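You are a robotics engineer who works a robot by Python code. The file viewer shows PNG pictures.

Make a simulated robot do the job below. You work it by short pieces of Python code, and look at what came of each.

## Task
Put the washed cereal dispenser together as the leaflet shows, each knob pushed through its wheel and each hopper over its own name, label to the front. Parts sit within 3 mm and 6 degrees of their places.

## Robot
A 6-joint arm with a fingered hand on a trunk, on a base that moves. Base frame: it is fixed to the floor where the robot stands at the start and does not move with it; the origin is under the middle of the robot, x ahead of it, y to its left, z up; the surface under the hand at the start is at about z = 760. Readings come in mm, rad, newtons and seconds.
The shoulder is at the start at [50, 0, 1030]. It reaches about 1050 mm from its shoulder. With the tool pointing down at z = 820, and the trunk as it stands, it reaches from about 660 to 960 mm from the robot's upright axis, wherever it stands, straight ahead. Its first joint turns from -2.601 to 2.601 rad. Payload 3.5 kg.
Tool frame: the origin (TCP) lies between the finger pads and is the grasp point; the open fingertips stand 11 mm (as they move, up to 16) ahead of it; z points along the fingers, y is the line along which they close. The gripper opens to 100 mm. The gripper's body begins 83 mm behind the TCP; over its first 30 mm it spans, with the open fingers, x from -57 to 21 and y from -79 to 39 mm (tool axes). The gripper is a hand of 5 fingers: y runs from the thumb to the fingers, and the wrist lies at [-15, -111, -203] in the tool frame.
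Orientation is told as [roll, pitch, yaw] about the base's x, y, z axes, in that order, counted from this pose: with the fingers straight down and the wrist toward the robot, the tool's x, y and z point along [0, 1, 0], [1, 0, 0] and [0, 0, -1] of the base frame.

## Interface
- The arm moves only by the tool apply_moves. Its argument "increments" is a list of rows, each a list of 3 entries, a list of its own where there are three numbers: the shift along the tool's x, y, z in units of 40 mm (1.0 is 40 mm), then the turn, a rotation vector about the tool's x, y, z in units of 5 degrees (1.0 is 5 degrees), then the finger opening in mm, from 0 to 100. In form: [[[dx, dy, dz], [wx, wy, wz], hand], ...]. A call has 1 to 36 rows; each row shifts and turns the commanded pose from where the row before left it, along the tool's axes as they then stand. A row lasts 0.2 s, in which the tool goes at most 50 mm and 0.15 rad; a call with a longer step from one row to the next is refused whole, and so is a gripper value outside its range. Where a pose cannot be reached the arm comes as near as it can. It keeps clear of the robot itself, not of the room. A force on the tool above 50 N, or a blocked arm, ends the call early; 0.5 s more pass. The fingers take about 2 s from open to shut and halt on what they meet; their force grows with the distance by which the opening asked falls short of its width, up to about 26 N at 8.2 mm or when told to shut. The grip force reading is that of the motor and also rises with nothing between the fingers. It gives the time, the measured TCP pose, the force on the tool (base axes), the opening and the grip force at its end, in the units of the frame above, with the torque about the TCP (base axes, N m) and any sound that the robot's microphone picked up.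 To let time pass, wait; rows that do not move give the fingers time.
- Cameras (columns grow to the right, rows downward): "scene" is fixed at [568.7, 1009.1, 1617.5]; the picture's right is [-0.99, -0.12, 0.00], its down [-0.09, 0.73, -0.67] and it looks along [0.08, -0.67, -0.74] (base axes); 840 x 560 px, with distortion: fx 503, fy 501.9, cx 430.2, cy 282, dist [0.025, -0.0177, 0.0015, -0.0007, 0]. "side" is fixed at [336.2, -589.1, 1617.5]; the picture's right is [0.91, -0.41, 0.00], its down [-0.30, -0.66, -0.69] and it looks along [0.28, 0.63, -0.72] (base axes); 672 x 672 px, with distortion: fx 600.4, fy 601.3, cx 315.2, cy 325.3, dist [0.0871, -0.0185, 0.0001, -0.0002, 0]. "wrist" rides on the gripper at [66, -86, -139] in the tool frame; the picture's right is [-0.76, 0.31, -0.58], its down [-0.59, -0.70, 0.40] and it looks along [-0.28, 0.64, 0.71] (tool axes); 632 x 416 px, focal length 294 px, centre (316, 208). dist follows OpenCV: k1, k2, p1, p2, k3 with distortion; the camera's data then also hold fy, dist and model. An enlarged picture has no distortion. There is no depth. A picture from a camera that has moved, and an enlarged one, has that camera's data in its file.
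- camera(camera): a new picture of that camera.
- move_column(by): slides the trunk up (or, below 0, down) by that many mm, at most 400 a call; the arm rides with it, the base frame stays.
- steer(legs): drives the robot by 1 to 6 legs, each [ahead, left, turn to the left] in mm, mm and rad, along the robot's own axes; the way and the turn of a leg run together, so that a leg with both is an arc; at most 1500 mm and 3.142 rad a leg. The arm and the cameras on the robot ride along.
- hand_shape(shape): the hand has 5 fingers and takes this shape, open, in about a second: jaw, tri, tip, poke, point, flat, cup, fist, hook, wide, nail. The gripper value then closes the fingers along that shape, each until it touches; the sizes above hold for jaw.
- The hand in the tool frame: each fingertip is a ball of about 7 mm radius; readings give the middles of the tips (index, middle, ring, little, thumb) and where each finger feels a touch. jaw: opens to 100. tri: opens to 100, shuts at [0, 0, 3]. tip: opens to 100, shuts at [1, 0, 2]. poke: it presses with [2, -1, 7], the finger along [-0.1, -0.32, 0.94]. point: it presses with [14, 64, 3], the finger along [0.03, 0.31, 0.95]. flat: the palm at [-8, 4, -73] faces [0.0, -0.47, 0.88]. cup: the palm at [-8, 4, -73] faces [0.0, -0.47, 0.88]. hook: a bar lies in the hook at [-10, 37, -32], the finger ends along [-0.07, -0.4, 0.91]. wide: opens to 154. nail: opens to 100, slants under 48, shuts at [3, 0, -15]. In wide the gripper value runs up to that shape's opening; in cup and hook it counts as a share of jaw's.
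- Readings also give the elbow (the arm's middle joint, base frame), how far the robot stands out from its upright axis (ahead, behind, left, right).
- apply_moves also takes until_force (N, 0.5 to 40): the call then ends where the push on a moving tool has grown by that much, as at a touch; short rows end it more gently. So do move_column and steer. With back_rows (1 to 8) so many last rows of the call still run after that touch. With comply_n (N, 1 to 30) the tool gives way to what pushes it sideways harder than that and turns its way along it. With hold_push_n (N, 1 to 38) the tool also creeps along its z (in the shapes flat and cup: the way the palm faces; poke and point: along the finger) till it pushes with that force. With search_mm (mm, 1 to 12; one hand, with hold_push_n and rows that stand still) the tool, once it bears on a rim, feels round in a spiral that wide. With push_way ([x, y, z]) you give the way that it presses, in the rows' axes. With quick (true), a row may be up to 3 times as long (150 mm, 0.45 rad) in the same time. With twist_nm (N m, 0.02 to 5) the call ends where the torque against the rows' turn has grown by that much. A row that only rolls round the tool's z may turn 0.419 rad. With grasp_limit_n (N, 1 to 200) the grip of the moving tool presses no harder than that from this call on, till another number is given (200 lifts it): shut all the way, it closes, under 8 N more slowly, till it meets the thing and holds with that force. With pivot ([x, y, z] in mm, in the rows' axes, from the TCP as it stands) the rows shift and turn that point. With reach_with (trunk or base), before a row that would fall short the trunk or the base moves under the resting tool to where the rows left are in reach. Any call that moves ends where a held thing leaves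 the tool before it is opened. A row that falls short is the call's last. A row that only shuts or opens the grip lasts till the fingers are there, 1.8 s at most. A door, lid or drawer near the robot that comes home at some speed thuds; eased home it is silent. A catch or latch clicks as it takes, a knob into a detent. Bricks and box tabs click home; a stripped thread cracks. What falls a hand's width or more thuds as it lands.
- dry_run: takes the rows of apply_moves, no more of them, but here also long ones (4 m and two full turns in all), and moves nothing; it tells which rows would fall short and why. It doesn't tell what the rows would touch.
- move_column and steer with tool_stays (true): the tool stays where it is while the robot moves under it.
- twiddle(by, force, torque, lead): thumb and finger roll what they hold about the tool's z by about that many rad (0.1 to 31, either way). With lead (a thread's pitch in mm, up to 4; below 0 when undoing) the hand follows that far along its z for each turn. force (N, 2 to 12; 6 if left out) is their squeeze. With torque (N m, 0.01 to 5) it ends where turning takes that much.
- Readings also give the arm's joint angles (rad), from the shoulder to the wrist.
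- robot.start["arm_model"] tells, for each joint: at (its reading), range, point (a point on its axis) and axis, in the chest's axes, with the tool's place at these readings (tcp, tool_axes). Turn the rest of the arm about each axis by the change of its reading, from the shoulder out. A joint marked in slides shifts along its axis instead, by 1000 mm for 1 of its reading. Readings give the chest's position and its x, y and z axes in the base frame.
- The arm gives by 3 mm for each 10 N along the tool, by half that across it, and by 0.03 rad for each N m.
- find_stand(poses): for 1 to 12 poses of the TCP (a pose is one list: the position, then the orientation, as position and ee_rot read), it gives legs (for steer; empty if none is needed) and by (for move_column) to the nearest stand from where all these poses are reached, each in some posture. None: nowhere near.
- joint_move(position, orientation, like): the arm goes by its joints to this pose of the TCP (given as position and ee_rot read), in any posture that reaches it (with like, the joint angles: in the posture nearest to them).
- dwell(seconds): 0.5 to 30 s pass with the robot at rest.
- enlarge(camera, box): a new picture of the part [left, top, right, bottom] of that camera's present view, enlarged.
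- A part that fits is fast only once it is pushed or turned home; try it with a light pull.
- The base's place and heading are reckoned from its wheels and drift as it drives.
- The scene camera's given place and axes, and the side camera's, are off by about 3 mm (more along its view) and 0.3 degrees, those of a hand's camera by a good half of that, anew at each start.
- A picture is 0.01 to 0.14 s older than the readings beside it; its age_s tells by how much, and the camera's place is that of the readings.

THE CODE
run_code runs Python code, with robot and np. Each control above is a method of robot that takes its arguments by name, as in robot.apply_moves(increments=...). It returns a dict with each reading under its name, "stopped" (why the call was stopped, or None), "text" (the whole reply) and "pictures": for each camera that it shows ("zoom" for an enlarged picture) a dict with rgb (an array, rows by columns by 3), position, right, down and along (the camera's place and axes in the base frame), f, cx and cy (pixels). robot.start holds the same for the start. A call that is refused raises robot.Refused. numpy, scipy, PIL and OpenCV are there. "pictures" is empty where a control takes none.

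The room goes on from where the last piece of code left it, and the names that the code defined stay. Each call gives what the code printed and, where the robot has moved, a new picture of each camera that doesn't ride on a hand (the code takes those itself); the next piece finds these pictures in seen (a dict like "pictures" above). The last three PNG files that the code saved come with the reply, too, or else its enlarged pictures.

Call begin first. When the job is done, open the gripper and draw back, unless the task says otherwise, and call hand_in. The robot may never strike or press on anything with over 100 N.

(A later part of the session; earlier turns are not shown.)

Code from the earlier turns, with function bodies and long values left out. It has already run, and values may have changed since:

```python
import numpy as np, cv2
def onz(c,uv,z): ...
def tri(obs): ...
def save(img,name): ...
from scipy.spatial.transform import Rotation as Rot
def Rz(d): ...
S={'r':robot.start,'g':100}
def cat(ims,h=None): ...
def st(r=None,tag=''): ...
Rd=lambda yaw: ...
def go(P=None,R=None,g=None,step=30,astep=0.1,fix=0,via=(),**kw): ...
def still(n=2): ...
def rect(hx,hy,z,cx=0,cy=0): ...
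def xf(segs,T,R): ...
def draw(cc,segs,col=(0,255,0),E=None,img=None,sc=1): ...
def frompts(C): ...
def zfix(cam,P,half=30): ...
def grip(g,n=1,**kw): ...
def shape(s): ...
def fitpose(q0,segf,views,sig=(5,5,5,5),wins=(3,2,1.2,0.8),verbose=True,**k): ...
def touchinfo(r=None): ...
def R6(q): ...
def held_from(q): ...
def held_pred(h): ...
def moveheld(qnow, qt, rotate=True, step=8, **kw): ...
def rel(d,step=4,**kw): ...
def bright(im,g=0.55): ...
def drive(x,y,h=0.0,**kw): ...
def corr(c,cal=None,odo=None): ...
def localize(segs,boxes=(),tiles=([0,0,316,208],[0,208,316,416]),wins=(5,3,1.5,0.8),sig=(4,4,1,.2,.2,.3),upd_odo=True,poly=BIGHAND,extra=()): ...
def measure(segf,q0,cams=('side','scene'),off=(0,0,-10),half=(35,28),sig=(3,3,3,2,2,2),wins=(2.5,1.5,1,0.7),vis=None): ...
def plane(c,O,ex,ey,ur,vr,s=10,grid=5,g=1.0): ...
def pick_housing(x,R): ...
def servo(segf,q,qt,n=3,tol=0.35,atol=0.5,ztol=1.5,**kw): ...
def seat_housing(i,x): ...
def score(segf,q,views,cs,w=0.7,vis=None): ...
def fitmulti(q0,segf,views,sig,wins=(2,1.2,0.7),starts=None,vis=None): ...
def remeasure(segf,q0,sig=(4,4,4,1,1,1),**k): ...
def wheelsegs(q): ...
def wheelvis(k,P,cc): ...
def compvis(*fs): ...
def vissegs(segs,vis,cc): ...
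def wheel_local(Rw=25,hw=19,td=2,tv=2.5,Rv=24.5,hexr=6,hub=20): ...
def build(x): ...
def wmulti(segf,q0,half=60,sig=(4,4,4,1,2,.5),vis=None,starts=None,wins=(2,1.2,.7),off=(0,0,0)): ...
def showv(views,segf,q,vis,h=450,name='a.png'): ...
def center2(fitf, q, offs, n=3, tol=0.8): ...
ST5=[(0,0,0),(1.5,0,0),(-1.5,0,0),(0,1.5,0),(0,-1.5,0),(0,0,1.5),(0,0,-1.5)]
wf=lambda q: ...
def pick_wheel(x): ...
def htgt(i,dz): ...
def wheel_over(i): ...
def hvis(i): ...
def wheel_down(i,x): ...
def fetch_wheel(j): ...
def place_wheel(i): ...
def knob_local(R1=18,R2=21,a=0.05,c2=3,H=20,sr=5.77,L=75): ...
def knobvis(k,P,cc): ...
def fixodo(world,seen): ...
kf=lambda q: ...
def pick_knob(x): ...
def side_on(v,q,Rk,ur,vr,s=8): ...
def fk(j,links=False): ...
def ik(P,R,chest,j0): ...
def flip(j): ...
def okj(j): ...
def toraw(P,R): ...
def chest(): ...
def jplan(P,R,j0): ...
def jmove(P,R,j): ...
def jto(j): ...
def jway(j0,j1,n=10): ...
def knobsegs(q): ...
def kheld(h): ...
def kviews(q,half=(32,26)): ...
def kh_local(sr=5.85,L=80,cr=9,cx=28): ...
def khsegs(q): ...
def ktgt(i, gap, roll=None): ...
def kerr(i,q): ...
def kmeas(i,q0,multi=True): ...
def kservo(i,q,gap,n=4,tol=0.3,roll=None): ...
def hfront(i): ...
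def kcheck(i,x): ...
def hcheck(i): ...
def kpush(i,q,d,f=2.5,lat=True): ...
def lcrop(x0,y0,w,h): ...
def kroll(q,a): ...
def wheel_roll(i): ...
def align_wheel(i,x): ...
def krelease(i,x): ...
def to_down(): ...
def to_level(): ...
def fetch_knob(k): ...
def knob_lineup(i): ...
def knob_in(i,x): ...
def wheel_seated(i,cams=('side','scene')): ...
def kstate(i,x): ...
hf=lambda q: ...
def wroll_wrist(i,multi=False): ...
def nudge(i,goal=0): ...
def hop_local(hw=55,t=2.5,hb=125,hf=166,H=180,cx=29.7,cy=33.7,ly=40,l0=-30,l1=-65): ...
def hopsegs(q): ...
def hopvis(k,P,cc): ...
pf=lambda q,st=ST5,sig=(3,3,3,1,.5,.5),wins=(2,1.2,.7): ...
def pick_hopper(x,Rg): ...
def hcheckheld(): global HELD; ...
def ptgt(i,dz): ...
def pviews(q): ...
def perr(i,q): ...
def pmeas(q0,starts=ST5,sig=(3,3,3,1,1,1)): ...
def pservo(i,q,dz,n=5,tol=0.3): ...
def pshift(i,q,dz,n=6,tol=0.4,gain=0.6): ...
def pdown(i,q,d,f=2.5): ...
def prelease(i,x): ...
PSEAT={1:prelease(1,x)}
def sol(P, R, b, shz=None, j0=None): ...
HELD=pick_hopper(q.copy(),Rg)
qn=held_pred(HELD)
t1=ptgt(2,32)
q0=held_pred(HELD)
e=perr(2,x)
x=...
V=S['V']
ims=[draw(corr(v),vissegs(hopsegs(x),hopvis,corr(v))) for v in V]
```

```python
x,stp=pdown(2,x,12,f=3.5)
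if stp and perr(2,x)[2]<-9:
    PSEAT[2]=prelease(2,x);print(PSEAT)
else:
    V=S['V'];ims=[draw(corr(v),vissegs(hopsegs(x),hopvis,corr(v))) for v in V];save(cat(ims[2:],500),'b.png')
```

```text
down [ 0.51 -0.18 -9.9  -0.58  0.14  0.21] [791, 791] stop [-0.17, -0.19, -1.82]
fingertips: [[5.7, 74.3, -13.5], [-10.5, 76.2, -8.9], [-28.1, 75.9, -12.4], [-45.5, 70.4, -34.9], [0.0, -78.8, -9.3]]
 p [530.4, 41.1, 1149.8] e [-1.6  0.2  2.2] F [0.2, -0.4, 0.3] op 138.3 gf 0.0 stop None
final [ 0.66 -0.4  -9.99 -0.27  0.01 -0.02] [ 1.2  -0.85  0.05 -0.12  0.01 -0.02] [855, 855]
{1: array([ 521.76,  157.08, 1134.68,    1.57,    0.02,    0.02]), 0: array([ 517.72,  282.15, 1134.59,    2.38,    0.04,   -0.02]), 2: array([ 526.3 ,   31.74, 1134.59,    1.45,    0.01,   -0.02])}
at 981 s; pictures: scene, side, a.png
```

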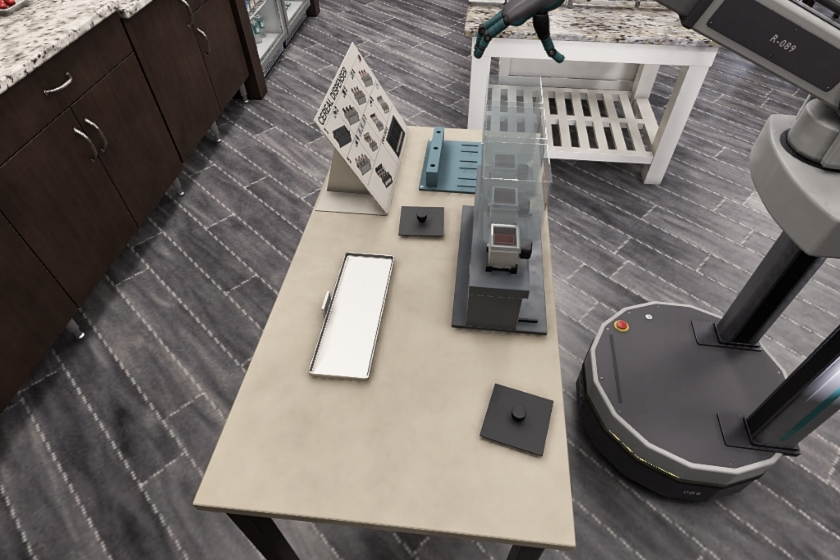

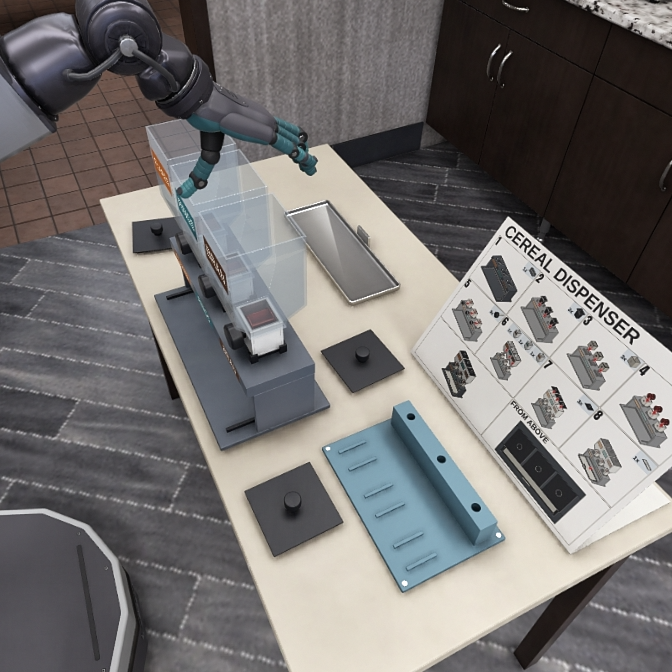

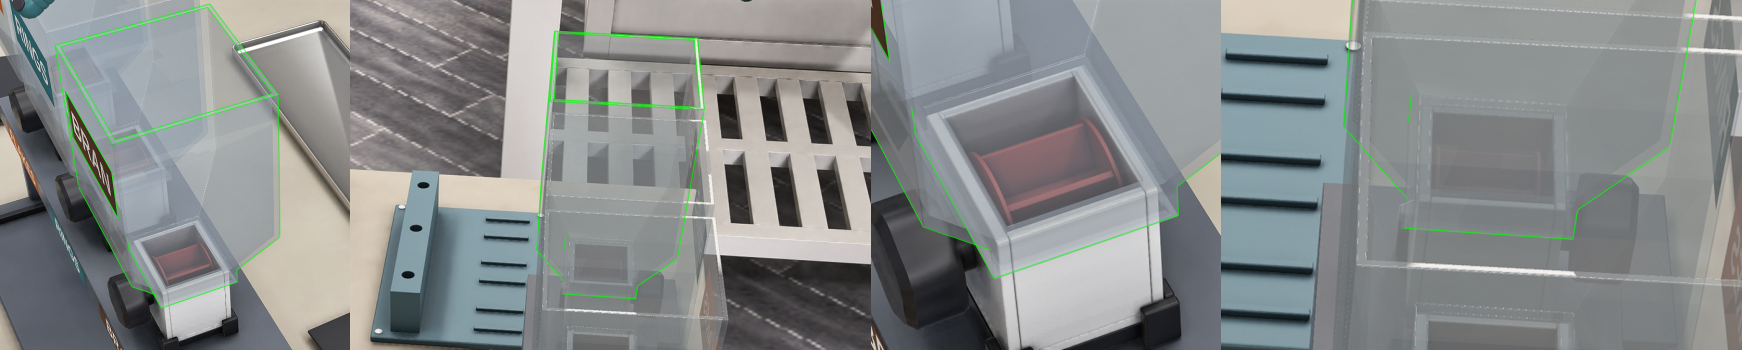

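```python
LID={1:[462,555,770,-12],2:[715,35,770,5],3:[483,-180,770,2]}
LV={1:[zfix('scene',[462,555,775],50),zfix('side',[462,555,775],40)],2:[zfix('scene',[715,35,775],40),zfix('side',[715,35,775],55)],3:[zfix('side',[483,-180,775],62)]}
save(cat([bright(v['rgb'],2.0) for v in LV[1]],650),'a.png');save(cat([bright(v['rgb'],2.0) for v in LV[2]],650),'b.png');save(cat([bright(v['rgb'],2.0) for v in LV[3]],900),'c.png')
```

```text
at 981 s; pictures: a.png, b.png, c.png
```

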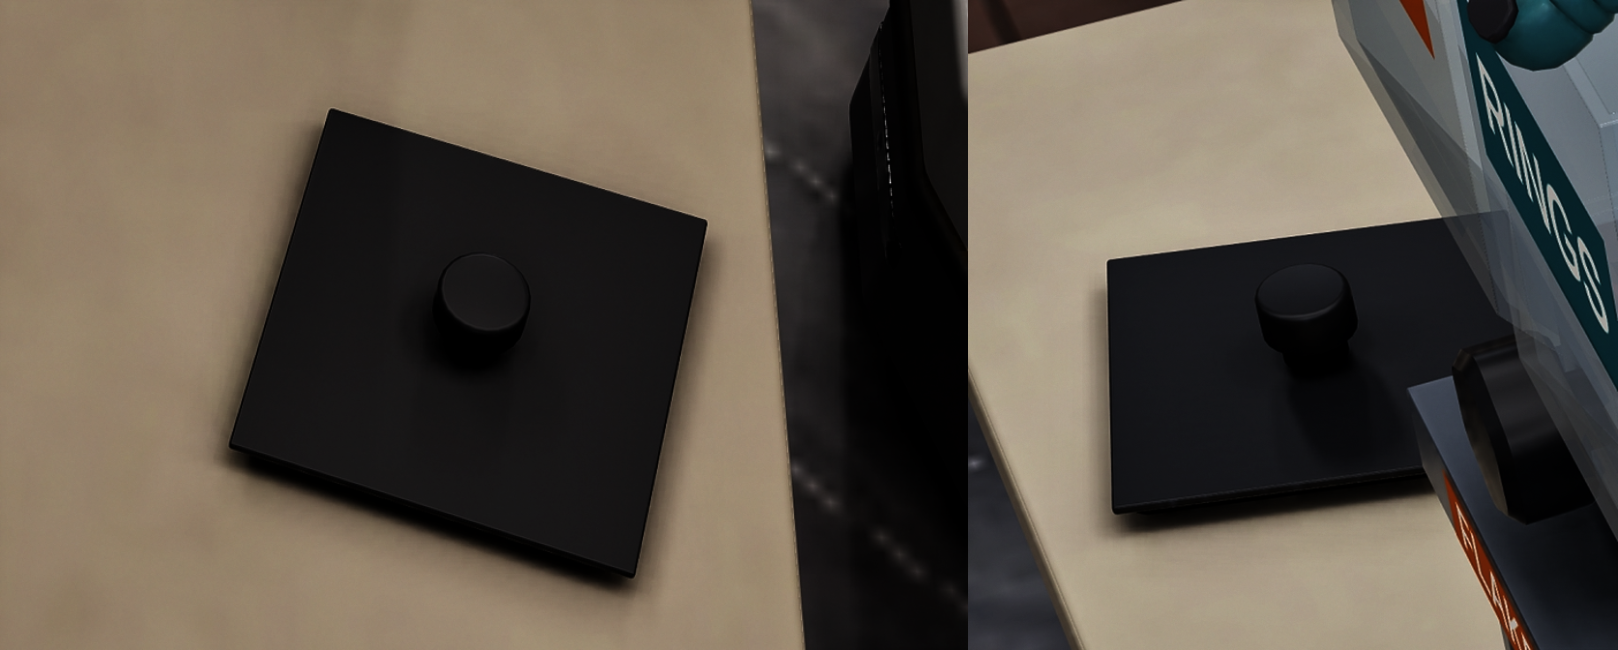

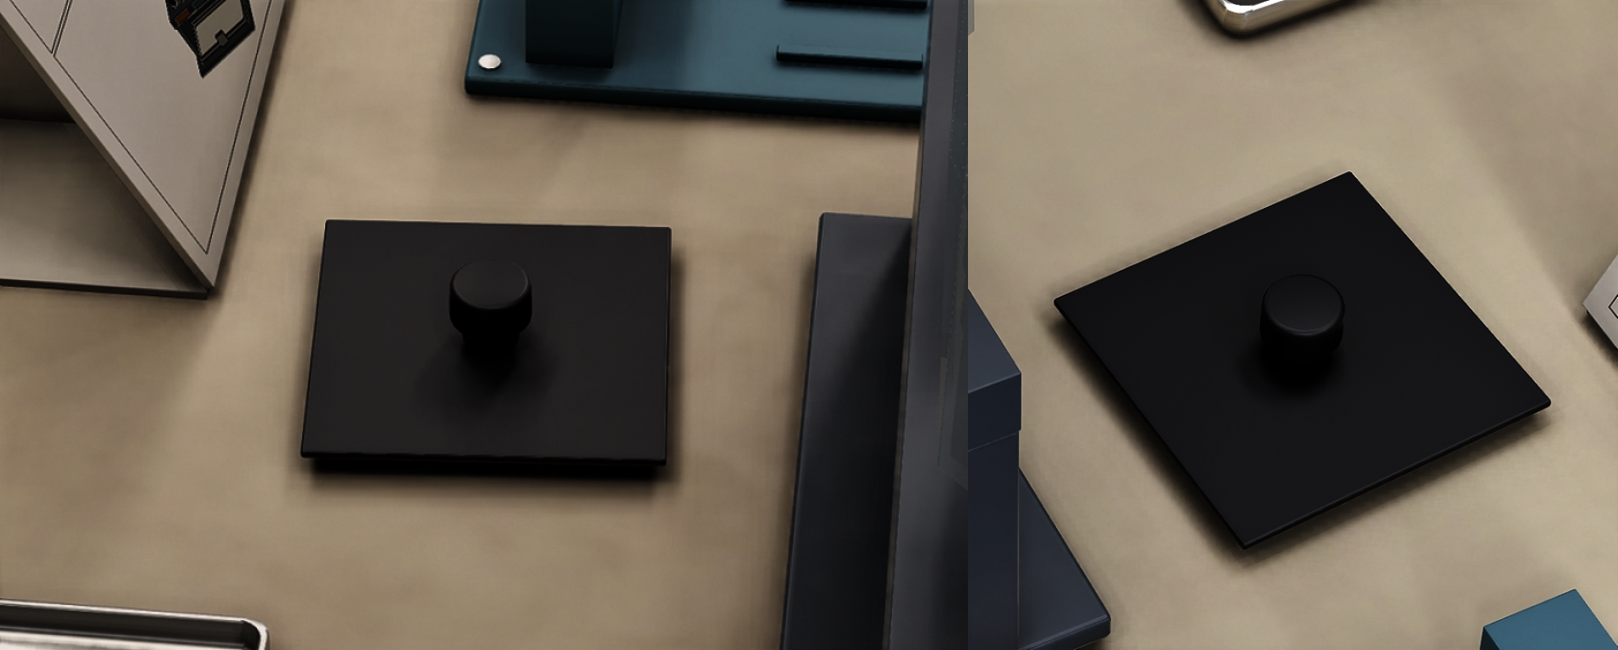

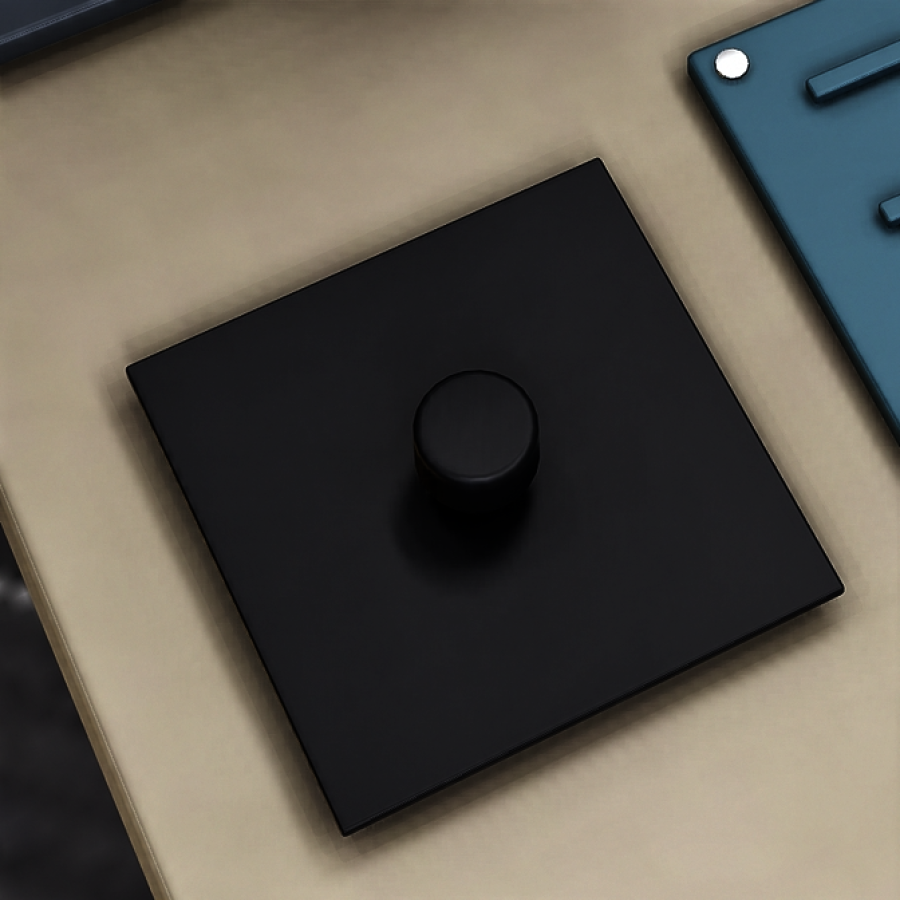

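```python
cS,cD=LV[2];k1=cS['rgb'].shape[0]/650;k2=cD['rgb'].shape[0]/650
prs=[((327,221),(1551,402)),((671,228),(1243,543)),((667,460),(1055,300)),((302,453),(1351,172)),((490,285),(1303,304))]
PP=[tri([(corr(cS),(a[0]*k1,a[1]*k1)),(corr(cD),((b[0]-968)*k2,b[1]*k2))]) for a,b in prs]
for p in PP: print(p)
frompts(PP[:4])
def circ(r,z,n=16):
    a=np.linspace(0,2*np.pi,n+1);p=np.c_[r*np.cos(a),r*np.sin(a),np.full(n+1,z)];return [(p[i],p[i+1]) for i in range(n)]
save(cat([bright(v['rgb'],.45)[120:-120,60:-60] for v in LV[2]]+[bright(LV[1][1]['rgb'],.45)[120:-120,60:-60]],450),'a.png')
print(cS['rgb'].shape,cD['rgb'].shape)
```

```text
(array([776.91, -18.36, 767.52]), [0.2, 0.2])
(array([664.93, -28.74, 768.57]), [0.3, 0.3])
(array([653.86,  81.96, 768.1 ]), [0.4, 0.4])
(array([765.93,  93.29, 767.54]), [0.4, 0.4])
(array([715.52,  32.31, 789.44]), [0.1, 0.1])
dims 111.71806600471116 112.55088634701755 [715.4   32.03 767.93] 95.66565869571237
(564, 840, 3) (672, 672, 3)
at 981 s; pictures: none, as the robot has not moved
```

```python
def lid_local(hw=56,t=3,r=12.5,h=21):
    return np.array(rect(hw,hw,0)+rect(hw,hw,-t)+circ(r,h),float)
LL=lid_local()
LQ={}
def lidsegs(q):
    LQ['q']=np.array(q[:6]);return xf(lid_local(*q[6:]) if len(q)>6 else LL,q[:3],R6(q))
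def lidvis(k,P,cc):
    q=LQ['q'];R=R6(q);a=(P-q[:3])@R;d=(cc['position']-q[:3])@R-a;d/=np.linalg.norm(d,axis=1)[:,None]
    nrm=[(0,-1),(1,0),(0,1),(-1,0)]
    if k<8:
        n=nrm[k%4];f=n[0]*d[:,0]+n[1]*d[:,1]
        return (f<=0) if k<4 else (f>0)
    return (a[:,:2]*d[:,:2]).sum(1)<0
q0=np.r_[715.4,32,769,5.7,0,0,56,3,12.5,21]
x,Es=fitpose(q0,lidsegs,LV[2],sig=(3,3,2,2,.01,.01,2,1,1,2),vis=lidvis,wins=(2,1.2,.8));print(x)
def sb(views,segf,q,vis,h=450,name='a.png',g=.5):
    save(cat([draw(corr(v),vissegs(segf(q),vis,corr(v)),img=bright(v['rgb'],g)) for v in views],h),name)
sb(LV[2],lidsegs,x,lidvis,h=670)
```

```text
n,med [(154, 0.11), (156, 0.09)]
[715.73  32.24 768.32   5.68  -0.     0.    56.09   2.75  12.69  21.31]
at 981 s; pictures: a.png
```

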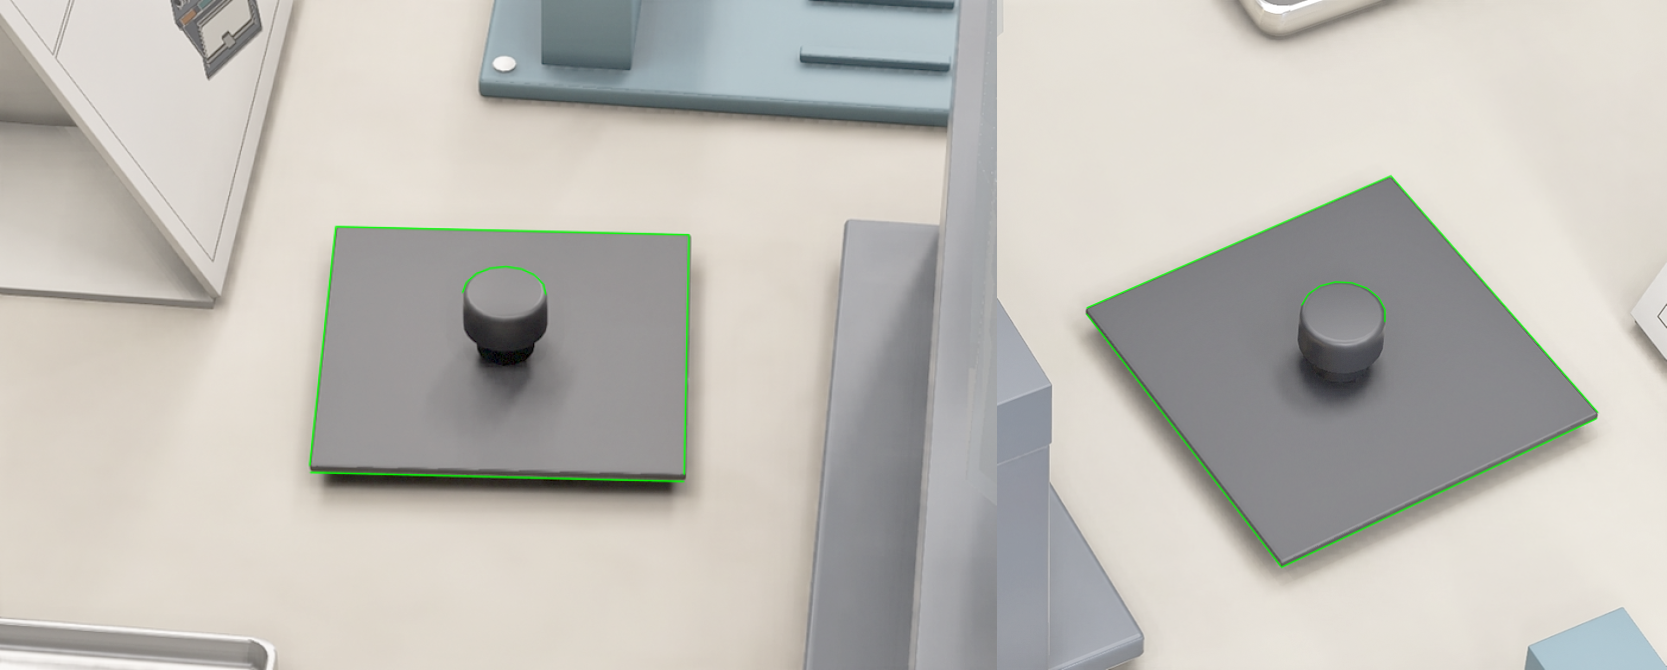

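```python
LL=lid_local(*x[6:]);LID[2]=x[:6].copy()
c=LV[1][0];k=c['rgb'].shape[0]/650
C=[onz(corr(c),(a*k,b*k),768.4) for a,b in [(331,109),(708,220),(635,574),(229,443)]];q1=frompts(C);q1[3]=(q1[3]+45)%90-45
c=LV[3][0];k=c['rgb'].shape[0]/900
C=[onz(corr(c),(a*k,b*k),768.4) for a,b in [(126,368),(600,157),(845,586),(343,830)]];q3=frompts(C);q3[3]=(q3[3]+45)%90-45
LID[1],_=fitpose(np.r_[q1,0,0],lidsegs,LV[1],sig=(3,3,1,2,.01,.01),vis=lidvis,wins=(2,1.2,.8))
LID[3],_=fitpose(np.r_[q3,0,0],lidsegs,LV[3],sig=(3,3,.2,2,.01,.01),vis=lidvis,wins=(2,1.2,.8));print(LID)
TV=[zfix('scene',[820,345,765],85),zfix('side',[820,345,765],80)]
TH=[zfix('scene',[885,345,780],30),zfix('side',[885,345,780],30)]
save(cat([v['rgb'] for v in TV],670),'a.png');save(cat([bright(v['rgb'],1.2) for v in TH],670),'b.png')
```

```text
dims 111.96840445440431 112.60955127993445 [464.6  552.34 768.4 ] 78.06346279177586
dims 111.80783773283501 112.60756656570564 [ 486.8  -182.94  768.4 ] -87.24234809557807
n,med [(156, 0.08), (126, 0.02)]
n,med [(156, 0.13)]
{1: array([464.48, 552.29, 768.18, -11.81,  -0.  ,   0.  ]), 2: array([715.73,  32.24, 768.32,   5.68,  -0.  ,   0.  ]), 3: array([ 486.64, -182.77,  768.45,    2.66,    0.  ,   -0.  ])}
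at 981 s; pictures: a.png, b.png
```

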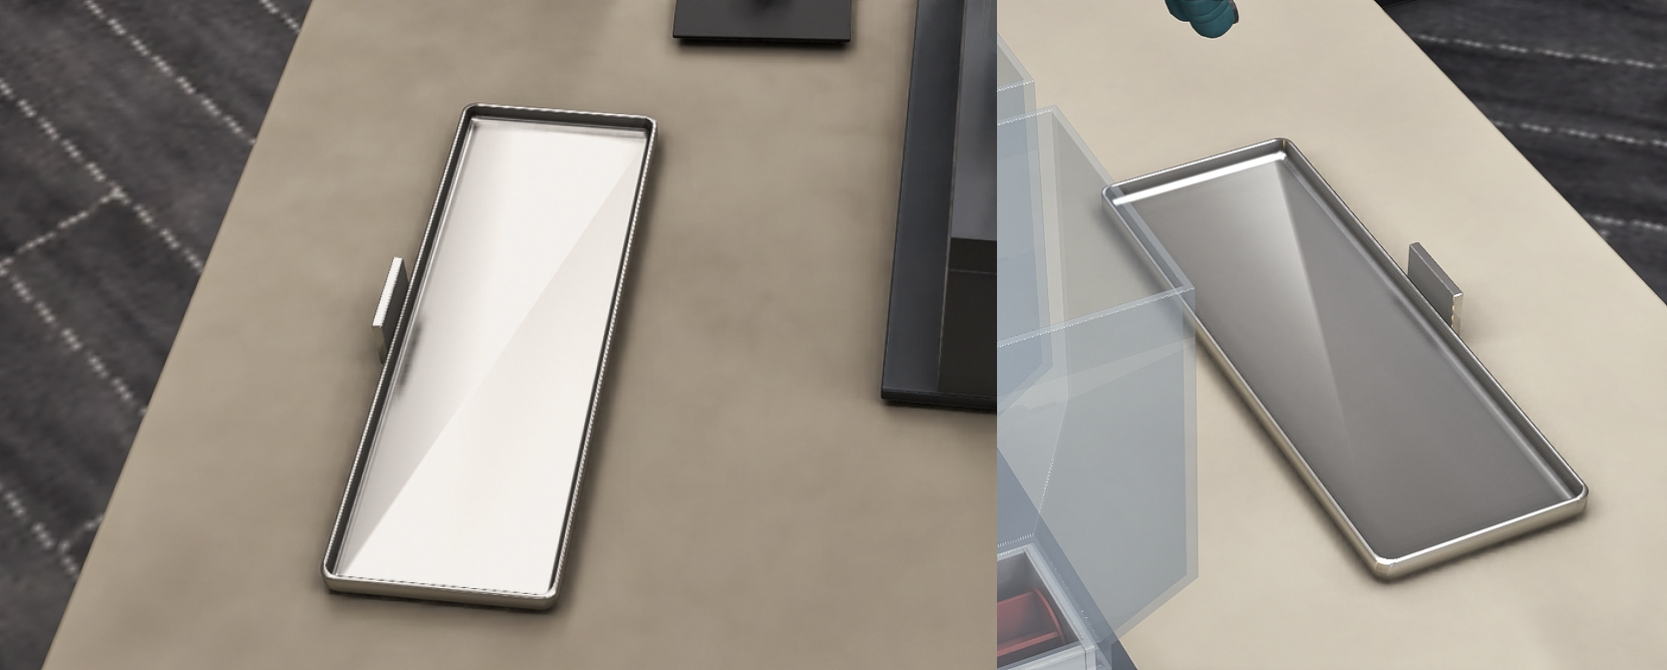

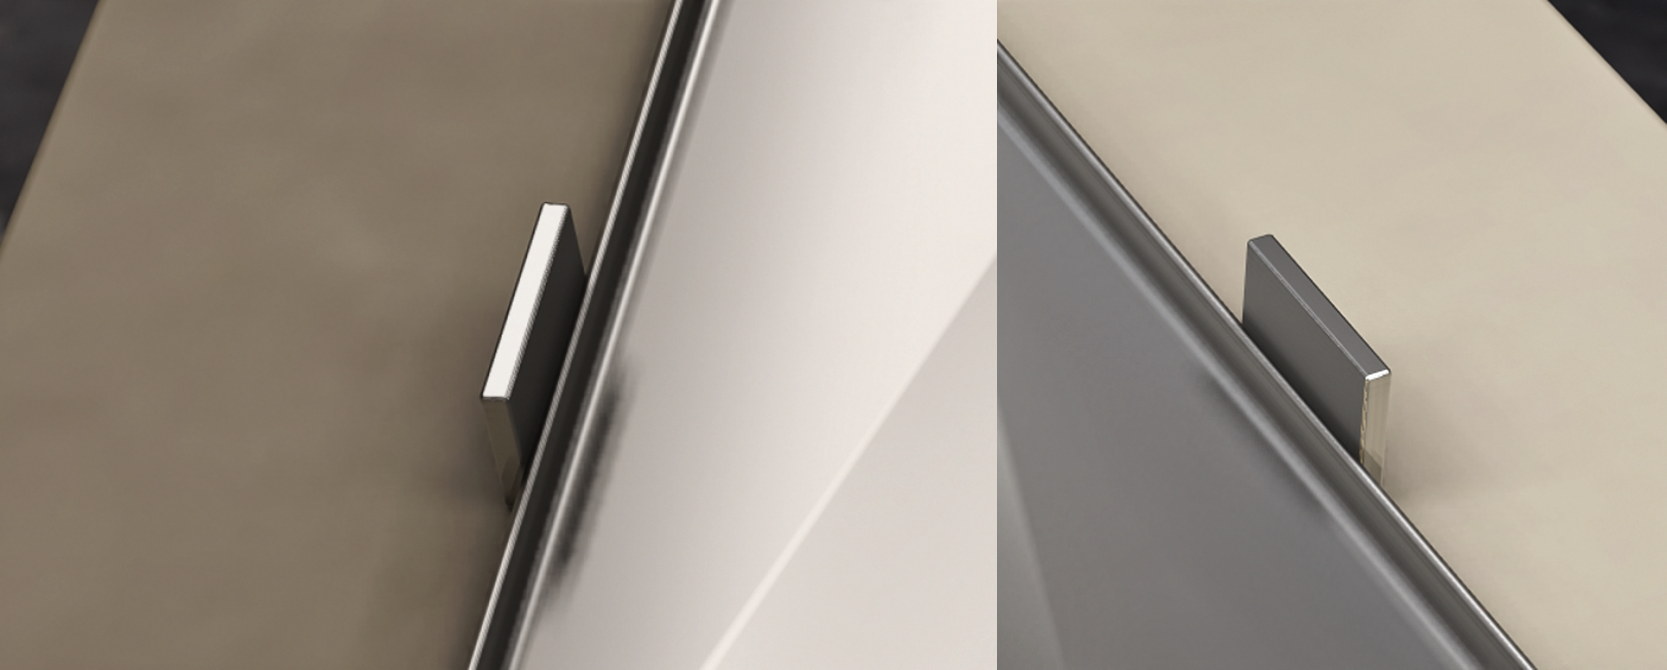

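```python
go([500,-60,1215],Rd(2),step=20);S['g']=60;shape('tri');grip(56,2)
drive(-150,-60,0)
q=LID[3].copy();Rg=Rd(q[3])
go([q[0]-10,q[1]-10,1000],Rg,via=[([q[0]-10,q[1]-10,1200],Rg)]);go(q[:3]+[0,0,75],Rg,step=20);still(2);st();print(touchinfo()[-1])
lf=lambda q,st=ST5,sig=(3,3,3,1,.5,.5),wins=(2,1.2,.7):wmulti(lidsegs,q,half=125,sig=sig,vis=lidvis,starts=st,wins=wins)
x=lf(q,st=None,sig=(6,6,3,1.5,.3,.3),wins=(4,2,1.2,.7));print(x,x-q,S['wq'],S['sc'])
sb([S['w']],lidsegs,x,lidvis,h=600,g=.7)
```

```text
base [-154.1  -56.6   -0. ] None
 p [490.7, -181.3, 842.6] e [ 0.1 -0.1  2.6] F [0.5, -0.1, 0.6] op 55.8 gf 0.0 stop None
fingertips: [[8.3, 34.5, 3.6], [-9.3, 34.9, 4.2], [-24.4, -16.7, -40.9], [-32.8, -16.5, -49.1], [0.6, -34.6, 2.9]]
[ 485.64 -180.39  768.69    2.84   -0.08    0.12] [-0.99  2.38  0.24  0.17 -0.08  0.12] (150, 0.04) [141, 141, 141, 141, 141, 141, 141, 141, 140, 80, 76]
at 991 s; pictures: scene, side, a.png
```

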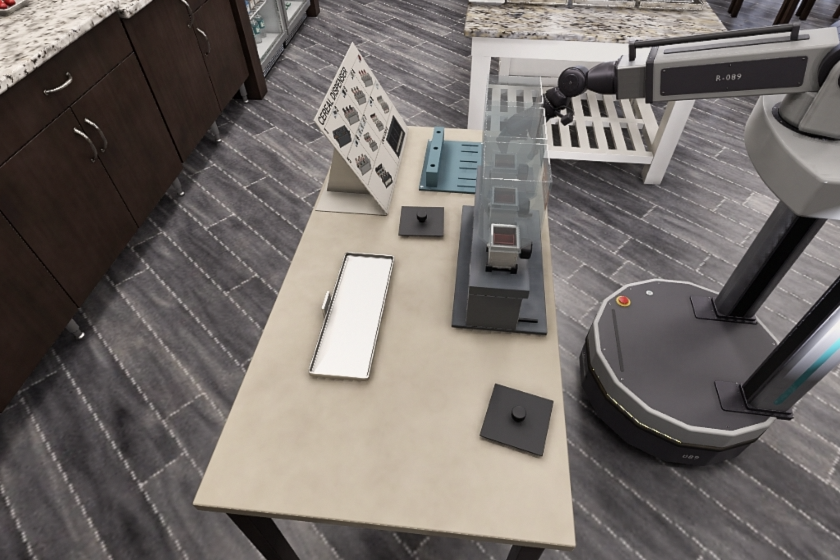

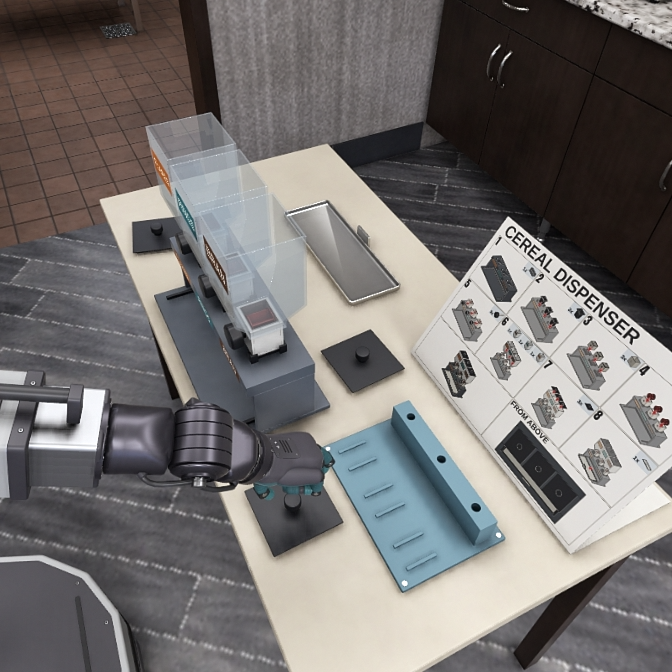

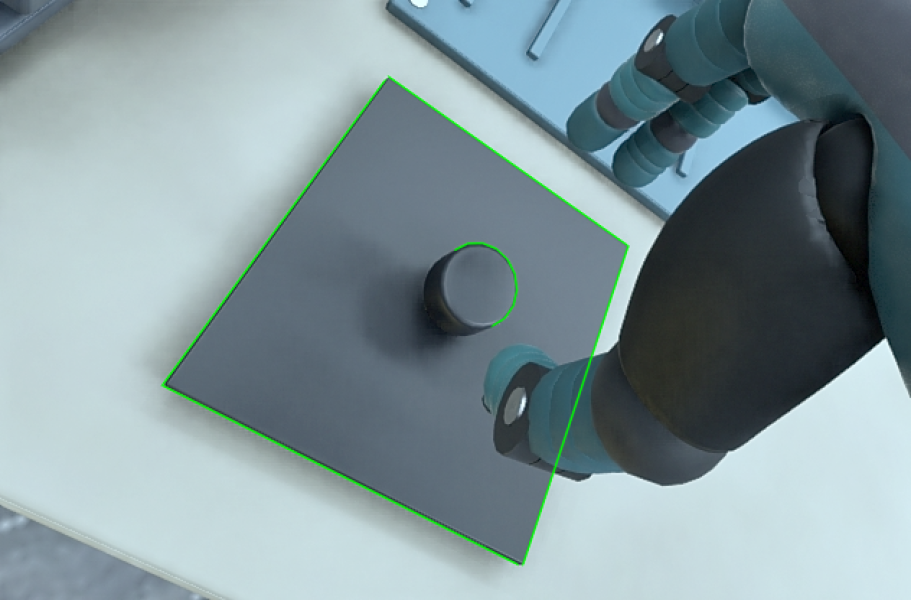

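```python
fixodo(q,x)
def pick_lid(x,Rg):
    o=Rg@[0.3,-1,0]
    grip(46,1)
    x=center2(lf,x,[o+[0,0,40],o+[0,0,17.5]],tol=0.9,n=3)
    grip(36,2);grip(30,2);r=grip(8,1,grasp_limit_n=12);still(4);st();print(touchinfo()[-2:])
    x=lf(x);h=held_from(x);print(h[0],x[3:],S['wq'])
    rel([0,0,12],step=2);r=still(4);print(r.get('mean force'),r['wrist_torque'])
    x=lf(held_pred(h),sig=(3,3,3,2,3,3));h=held_from(x);print(h[0],x[3:],S['wq']);st();print(touchinfo()[-1])
    return h
HELD=pick_lid(q.copy(),Rg)
sb([S['w'],zfix('side',held_pred(HELD)[:3],60)],lidsegs,held_pred(HELD),lidvis,h=600,g=.7)
```

```text
c [-0.35 -0.25 -1.17] (114, 0.02)
 c [-0.79  0.69 -0.62] (113, 0.01)
 p [490.4, -182.1, 785.2] e [ 0.1 -0.1  2.6] F [0.7, 0.0, 0.7] op 22.4 gf 11.5 stop None
['fingertips: [[9.5, 16.3, 3.2], [-8.3, 17.1, 3.2], [-23.0, -19.3, -55.2], [-32.6, -16.7, -61.8], [0.9, -16.6, 1.7]]', 'touch: [[7.2, 13.5, 3.8], [-6.7, 11.9, 2.7], -, -, [0.9, -10.9, 2.5]]']
[ 1.8   0.34 17.12] [ 1.53 -0.14 -0.08] (114, 0.05)
[0.01, 0.32, -0.49] [0.01, -0.01, -0.03]
[ 2.96  1.47 16.45] [1.72 0.23 0.87] (112, 0.02)
 p [490.4, -180.9, 797.2] e [ 0.1 -0.1  2.6] F [-0.3, 0.3, -0.8] op 22.4 gf 11.8 stop None
touch: [[7.4, 13.0, 4.0], [-6.4, 12.9, 3.2], -, -, [1.2, -10.1, 2.1]]
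at 1004 s; pictures: scene, side, a.png
```

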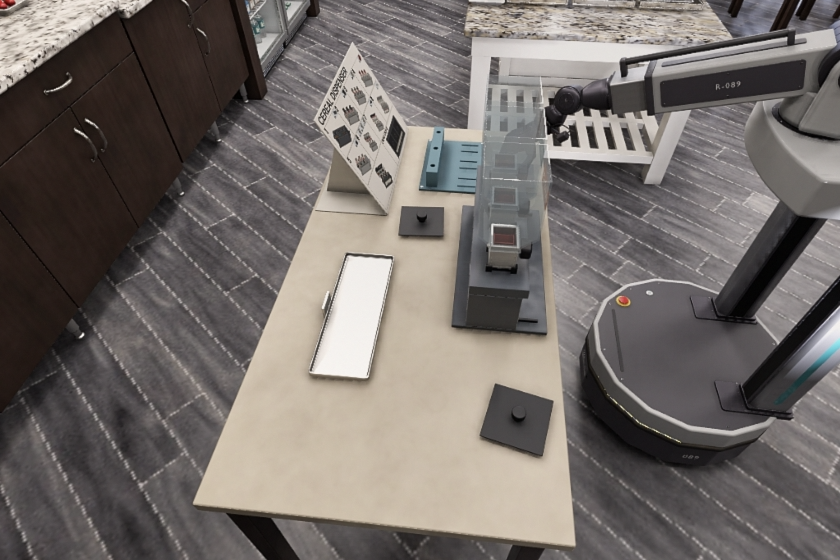

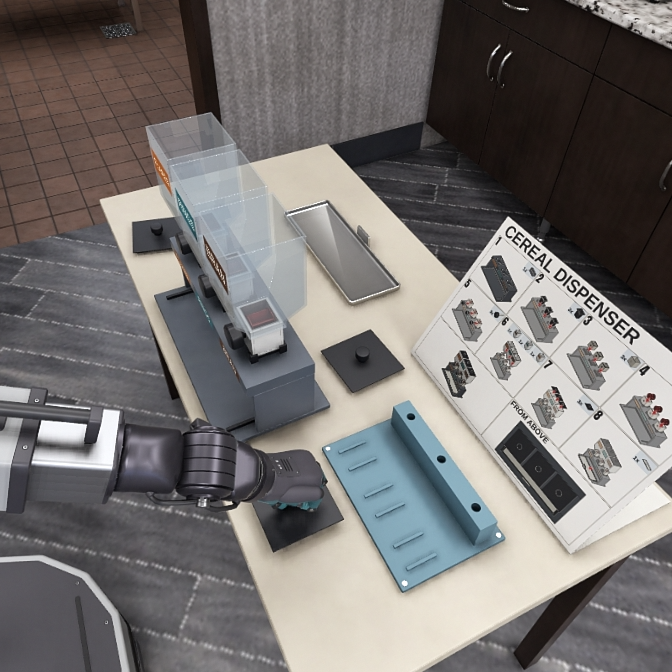

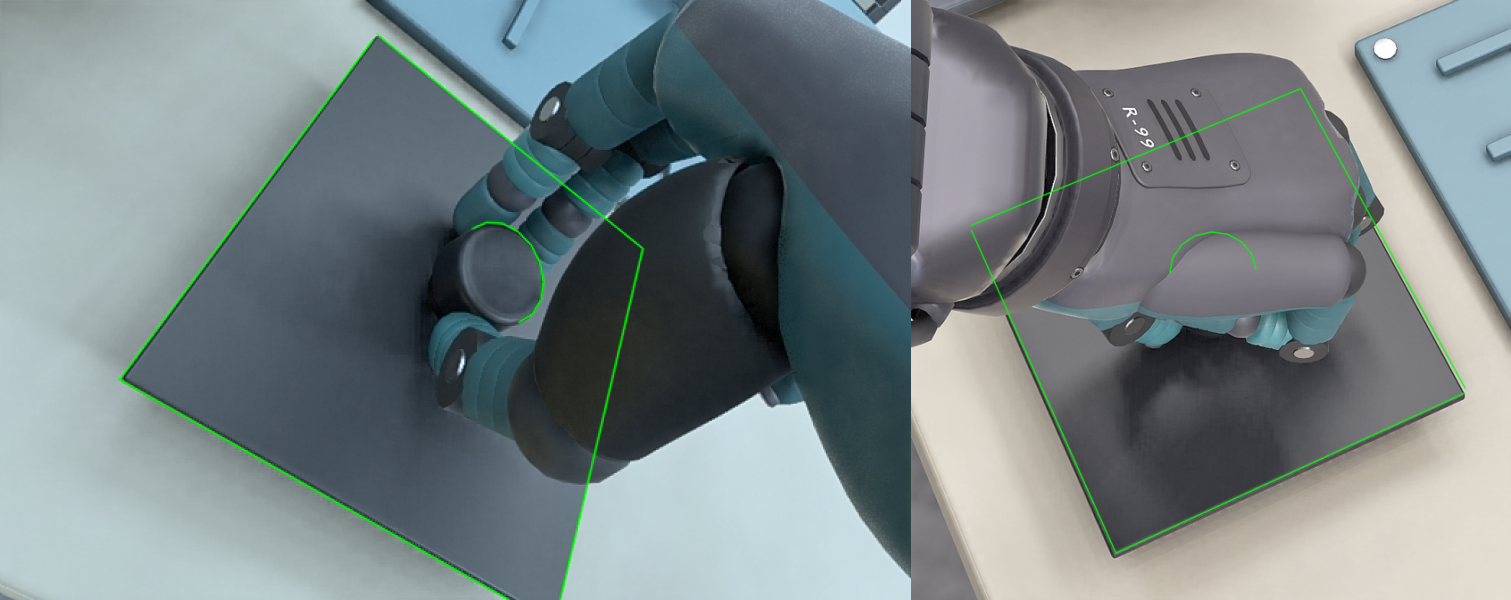

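```python
def lcheck():
    global HELD
    x=lf(held_pred(HELD),sig=(3,3,3,2,2,2));h=held_from(x)
    print('held',h[0],np.degrees(Rot.from_matrix(HELD[1].T@h[1]).as_rotvec()),S['wq'],S['r']['gripper_force']);HELD=h;return x
def ltgt(i,dz,k=0): return np.r_[PSEAT[i][:3]+[0,0,3+dz],PSEAT[i][3]+90*k,0,0]
def lerr(i,q):
    R=Rz(PSEAT[i][3]);b=R.T@(q[:3]+R6(q)@[0,0,-10]-PSEAT[i][:3])+[0,0,7];n=R.T@R6(q)[:,2]
    return np.r_[b,(q[3]-PSEAT[i][3]+45)%90-45,np.degrees(-n[1]),np.degrees(n[0])]
def lviews(q): return [zfix('side',q[:3],80),zfix('scene',q[:3],62)]
def lmeas(q0,starts=ST5,sig=(3,3,3,1.5,1.5,1.5),wins=(2,1.2,.7)):
    V=lviews(q0);S['V']=V
    x,Es=fitmulti(q0,lidsegs,V,sig,wins=wins,vis=lidvis,starts=starts);return x
rel([0,0,60],step=10);go([485,-185,1215],step=22);lcheck()
drive(-160,110,0);lcheck()
moveheld(held_pred(HELD),ltgt(1,55),step=18,astep=.05)
moveheld(held_pred(HELD),ltgt(1,30),step=12,astep=.05);still(2);q0=lcheck()
x=lmeas(q0,starts=None,sig=(5,5,5,2,2,2),wins=(3,2,1.2,.7));print(x-q0,lerr(1,x),S['sc'])
sb(S['V'],lidsegs,x,lidvis,h=650,g=.7);sb([S['w']],lidsegs,q0,lidvis,h=600,g=.8,name='b.png')
```

```text
held [ 1.71  1.56 17.89] [-0.28 -0.21 -1.67] (112, 0.03) 12.0
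base [-158.5   111.8     0.01] None
held [ 0.84  1.93 18.15] [-0.3   0.38  0.81] (112, 0.01) 12.0
held [ 1.02  1.87 17.67] [-0.29  0.1  -0.25] (113, 0.03) 12.3
[ 1.41 -1.52  1.69 -0.21  1.13 -0.03] [ 0.71 -3.13 32.9  -0.07  1.04 -0.37] [207, 205, 204, 200, 191, 191, 191, 184, 124, 120, 119]
at 1015 s; pictures: scene, side, a.png, b.png
```

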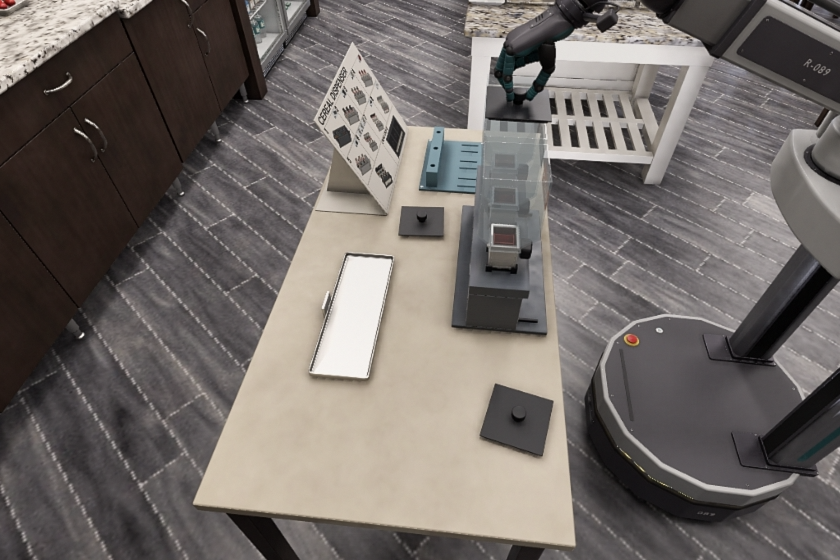

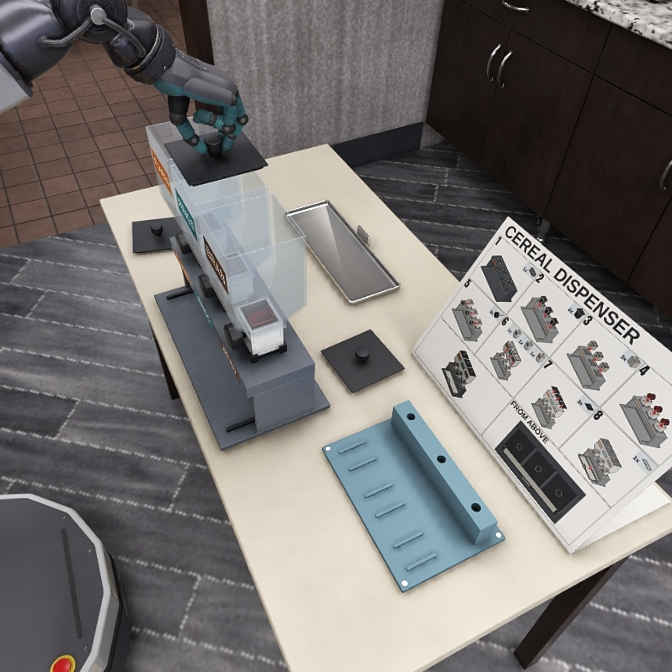

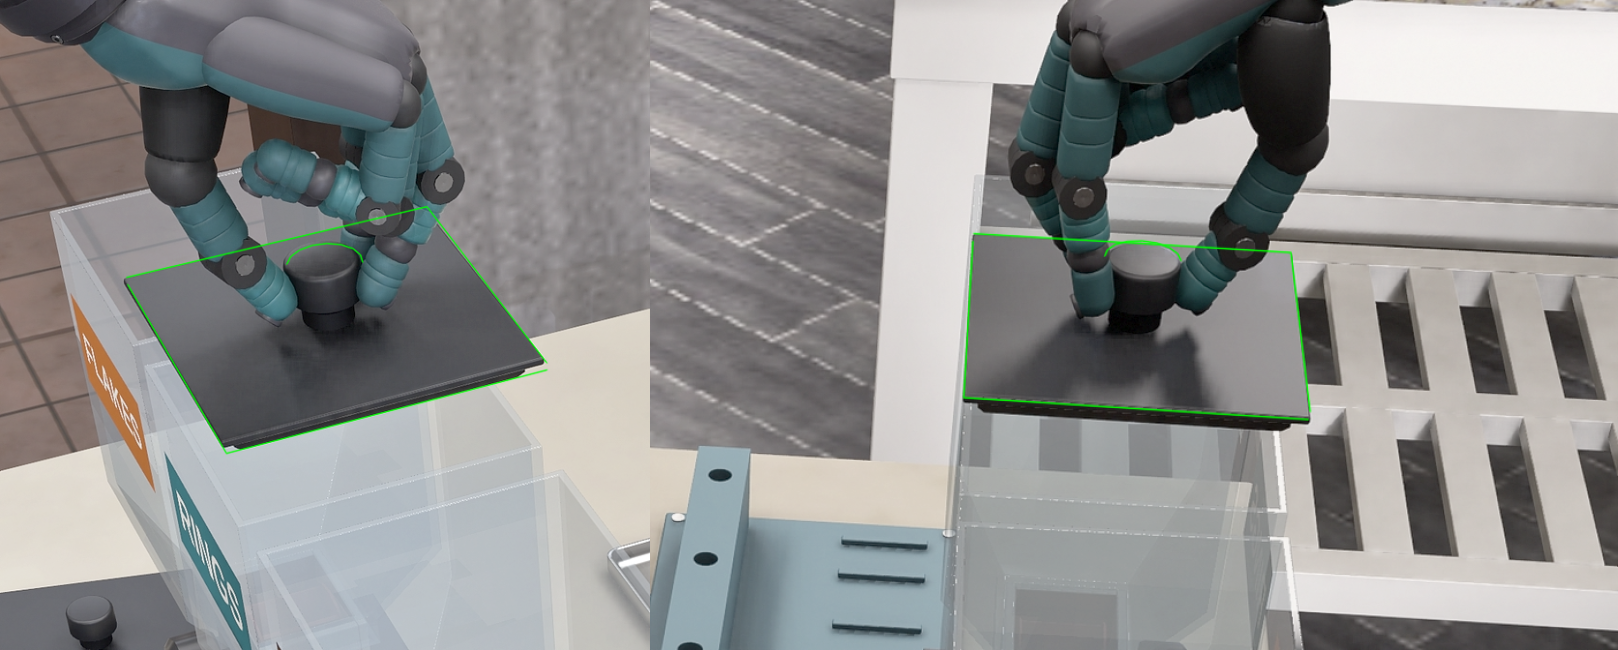

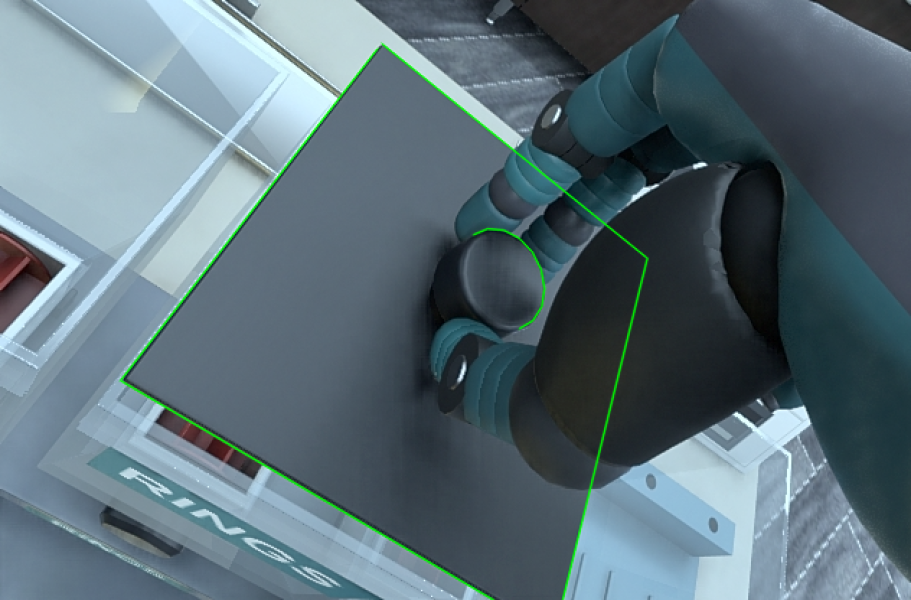

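```python
def lid_local(hw=56.09,t=2.75,r=12.69,h=21.31,pw=51,pz=10):
    return np.array(rect(hw,hw,0)+rect(hw,hw,-t)+circ(r,h)+rect(pw,pw,-pz),float)
def lidvis(k,P,cc):
    q=LQ['q'];R=R6(q);a=(P-q[:3])@R;d=(cc['position']-q[:3])@R-a;d/=np.linalg.norm(d,axis=1)[:,None]
    nrm=[(0,-1),(1,0),(0,1),(-1,0)]
    n=nrm[k%4];f=n[0]*d[:,0]+n[1]*d[:,1]
    if k<4: return f<=0
    if k<8: return f>0
    if k<24: return (a[:,:2]*d[:,:2]).sum(1)<0
    return (f*7.2/d[:,2]>7)&LQ.get('plug',True)
V=S['V']
x,Es=fitmulti(np.r_[q0,56.09,2.75,12.69,21.31,51,10],lidsegs,V,(3,3,3,1,1,1,.1,.2,.1,.2,1,.5),wins=(2,1.2,.7),vis=lidvis)
print(x,x[:6]-q0,lerr(1,x[:6]),S['sc'])
sb(V,lidsegs,x,lidvis,h=670,g=.7)
```

```text
[ 522.47  157.7  1169.34    1.56   -0.07   -0.47   56.23    2.92   12.7    21.33   49.57    9.46] [ 1.38  2.39  0.46 -0.14  0.02 -0.13] [ 0.81  0.59 31.66 -0.01 -0.07 -0.47] [258, 258, 246, 242, 227, 227, 214, 195, 163, 151, 139]
at 1015 s; pictures: a.png
```

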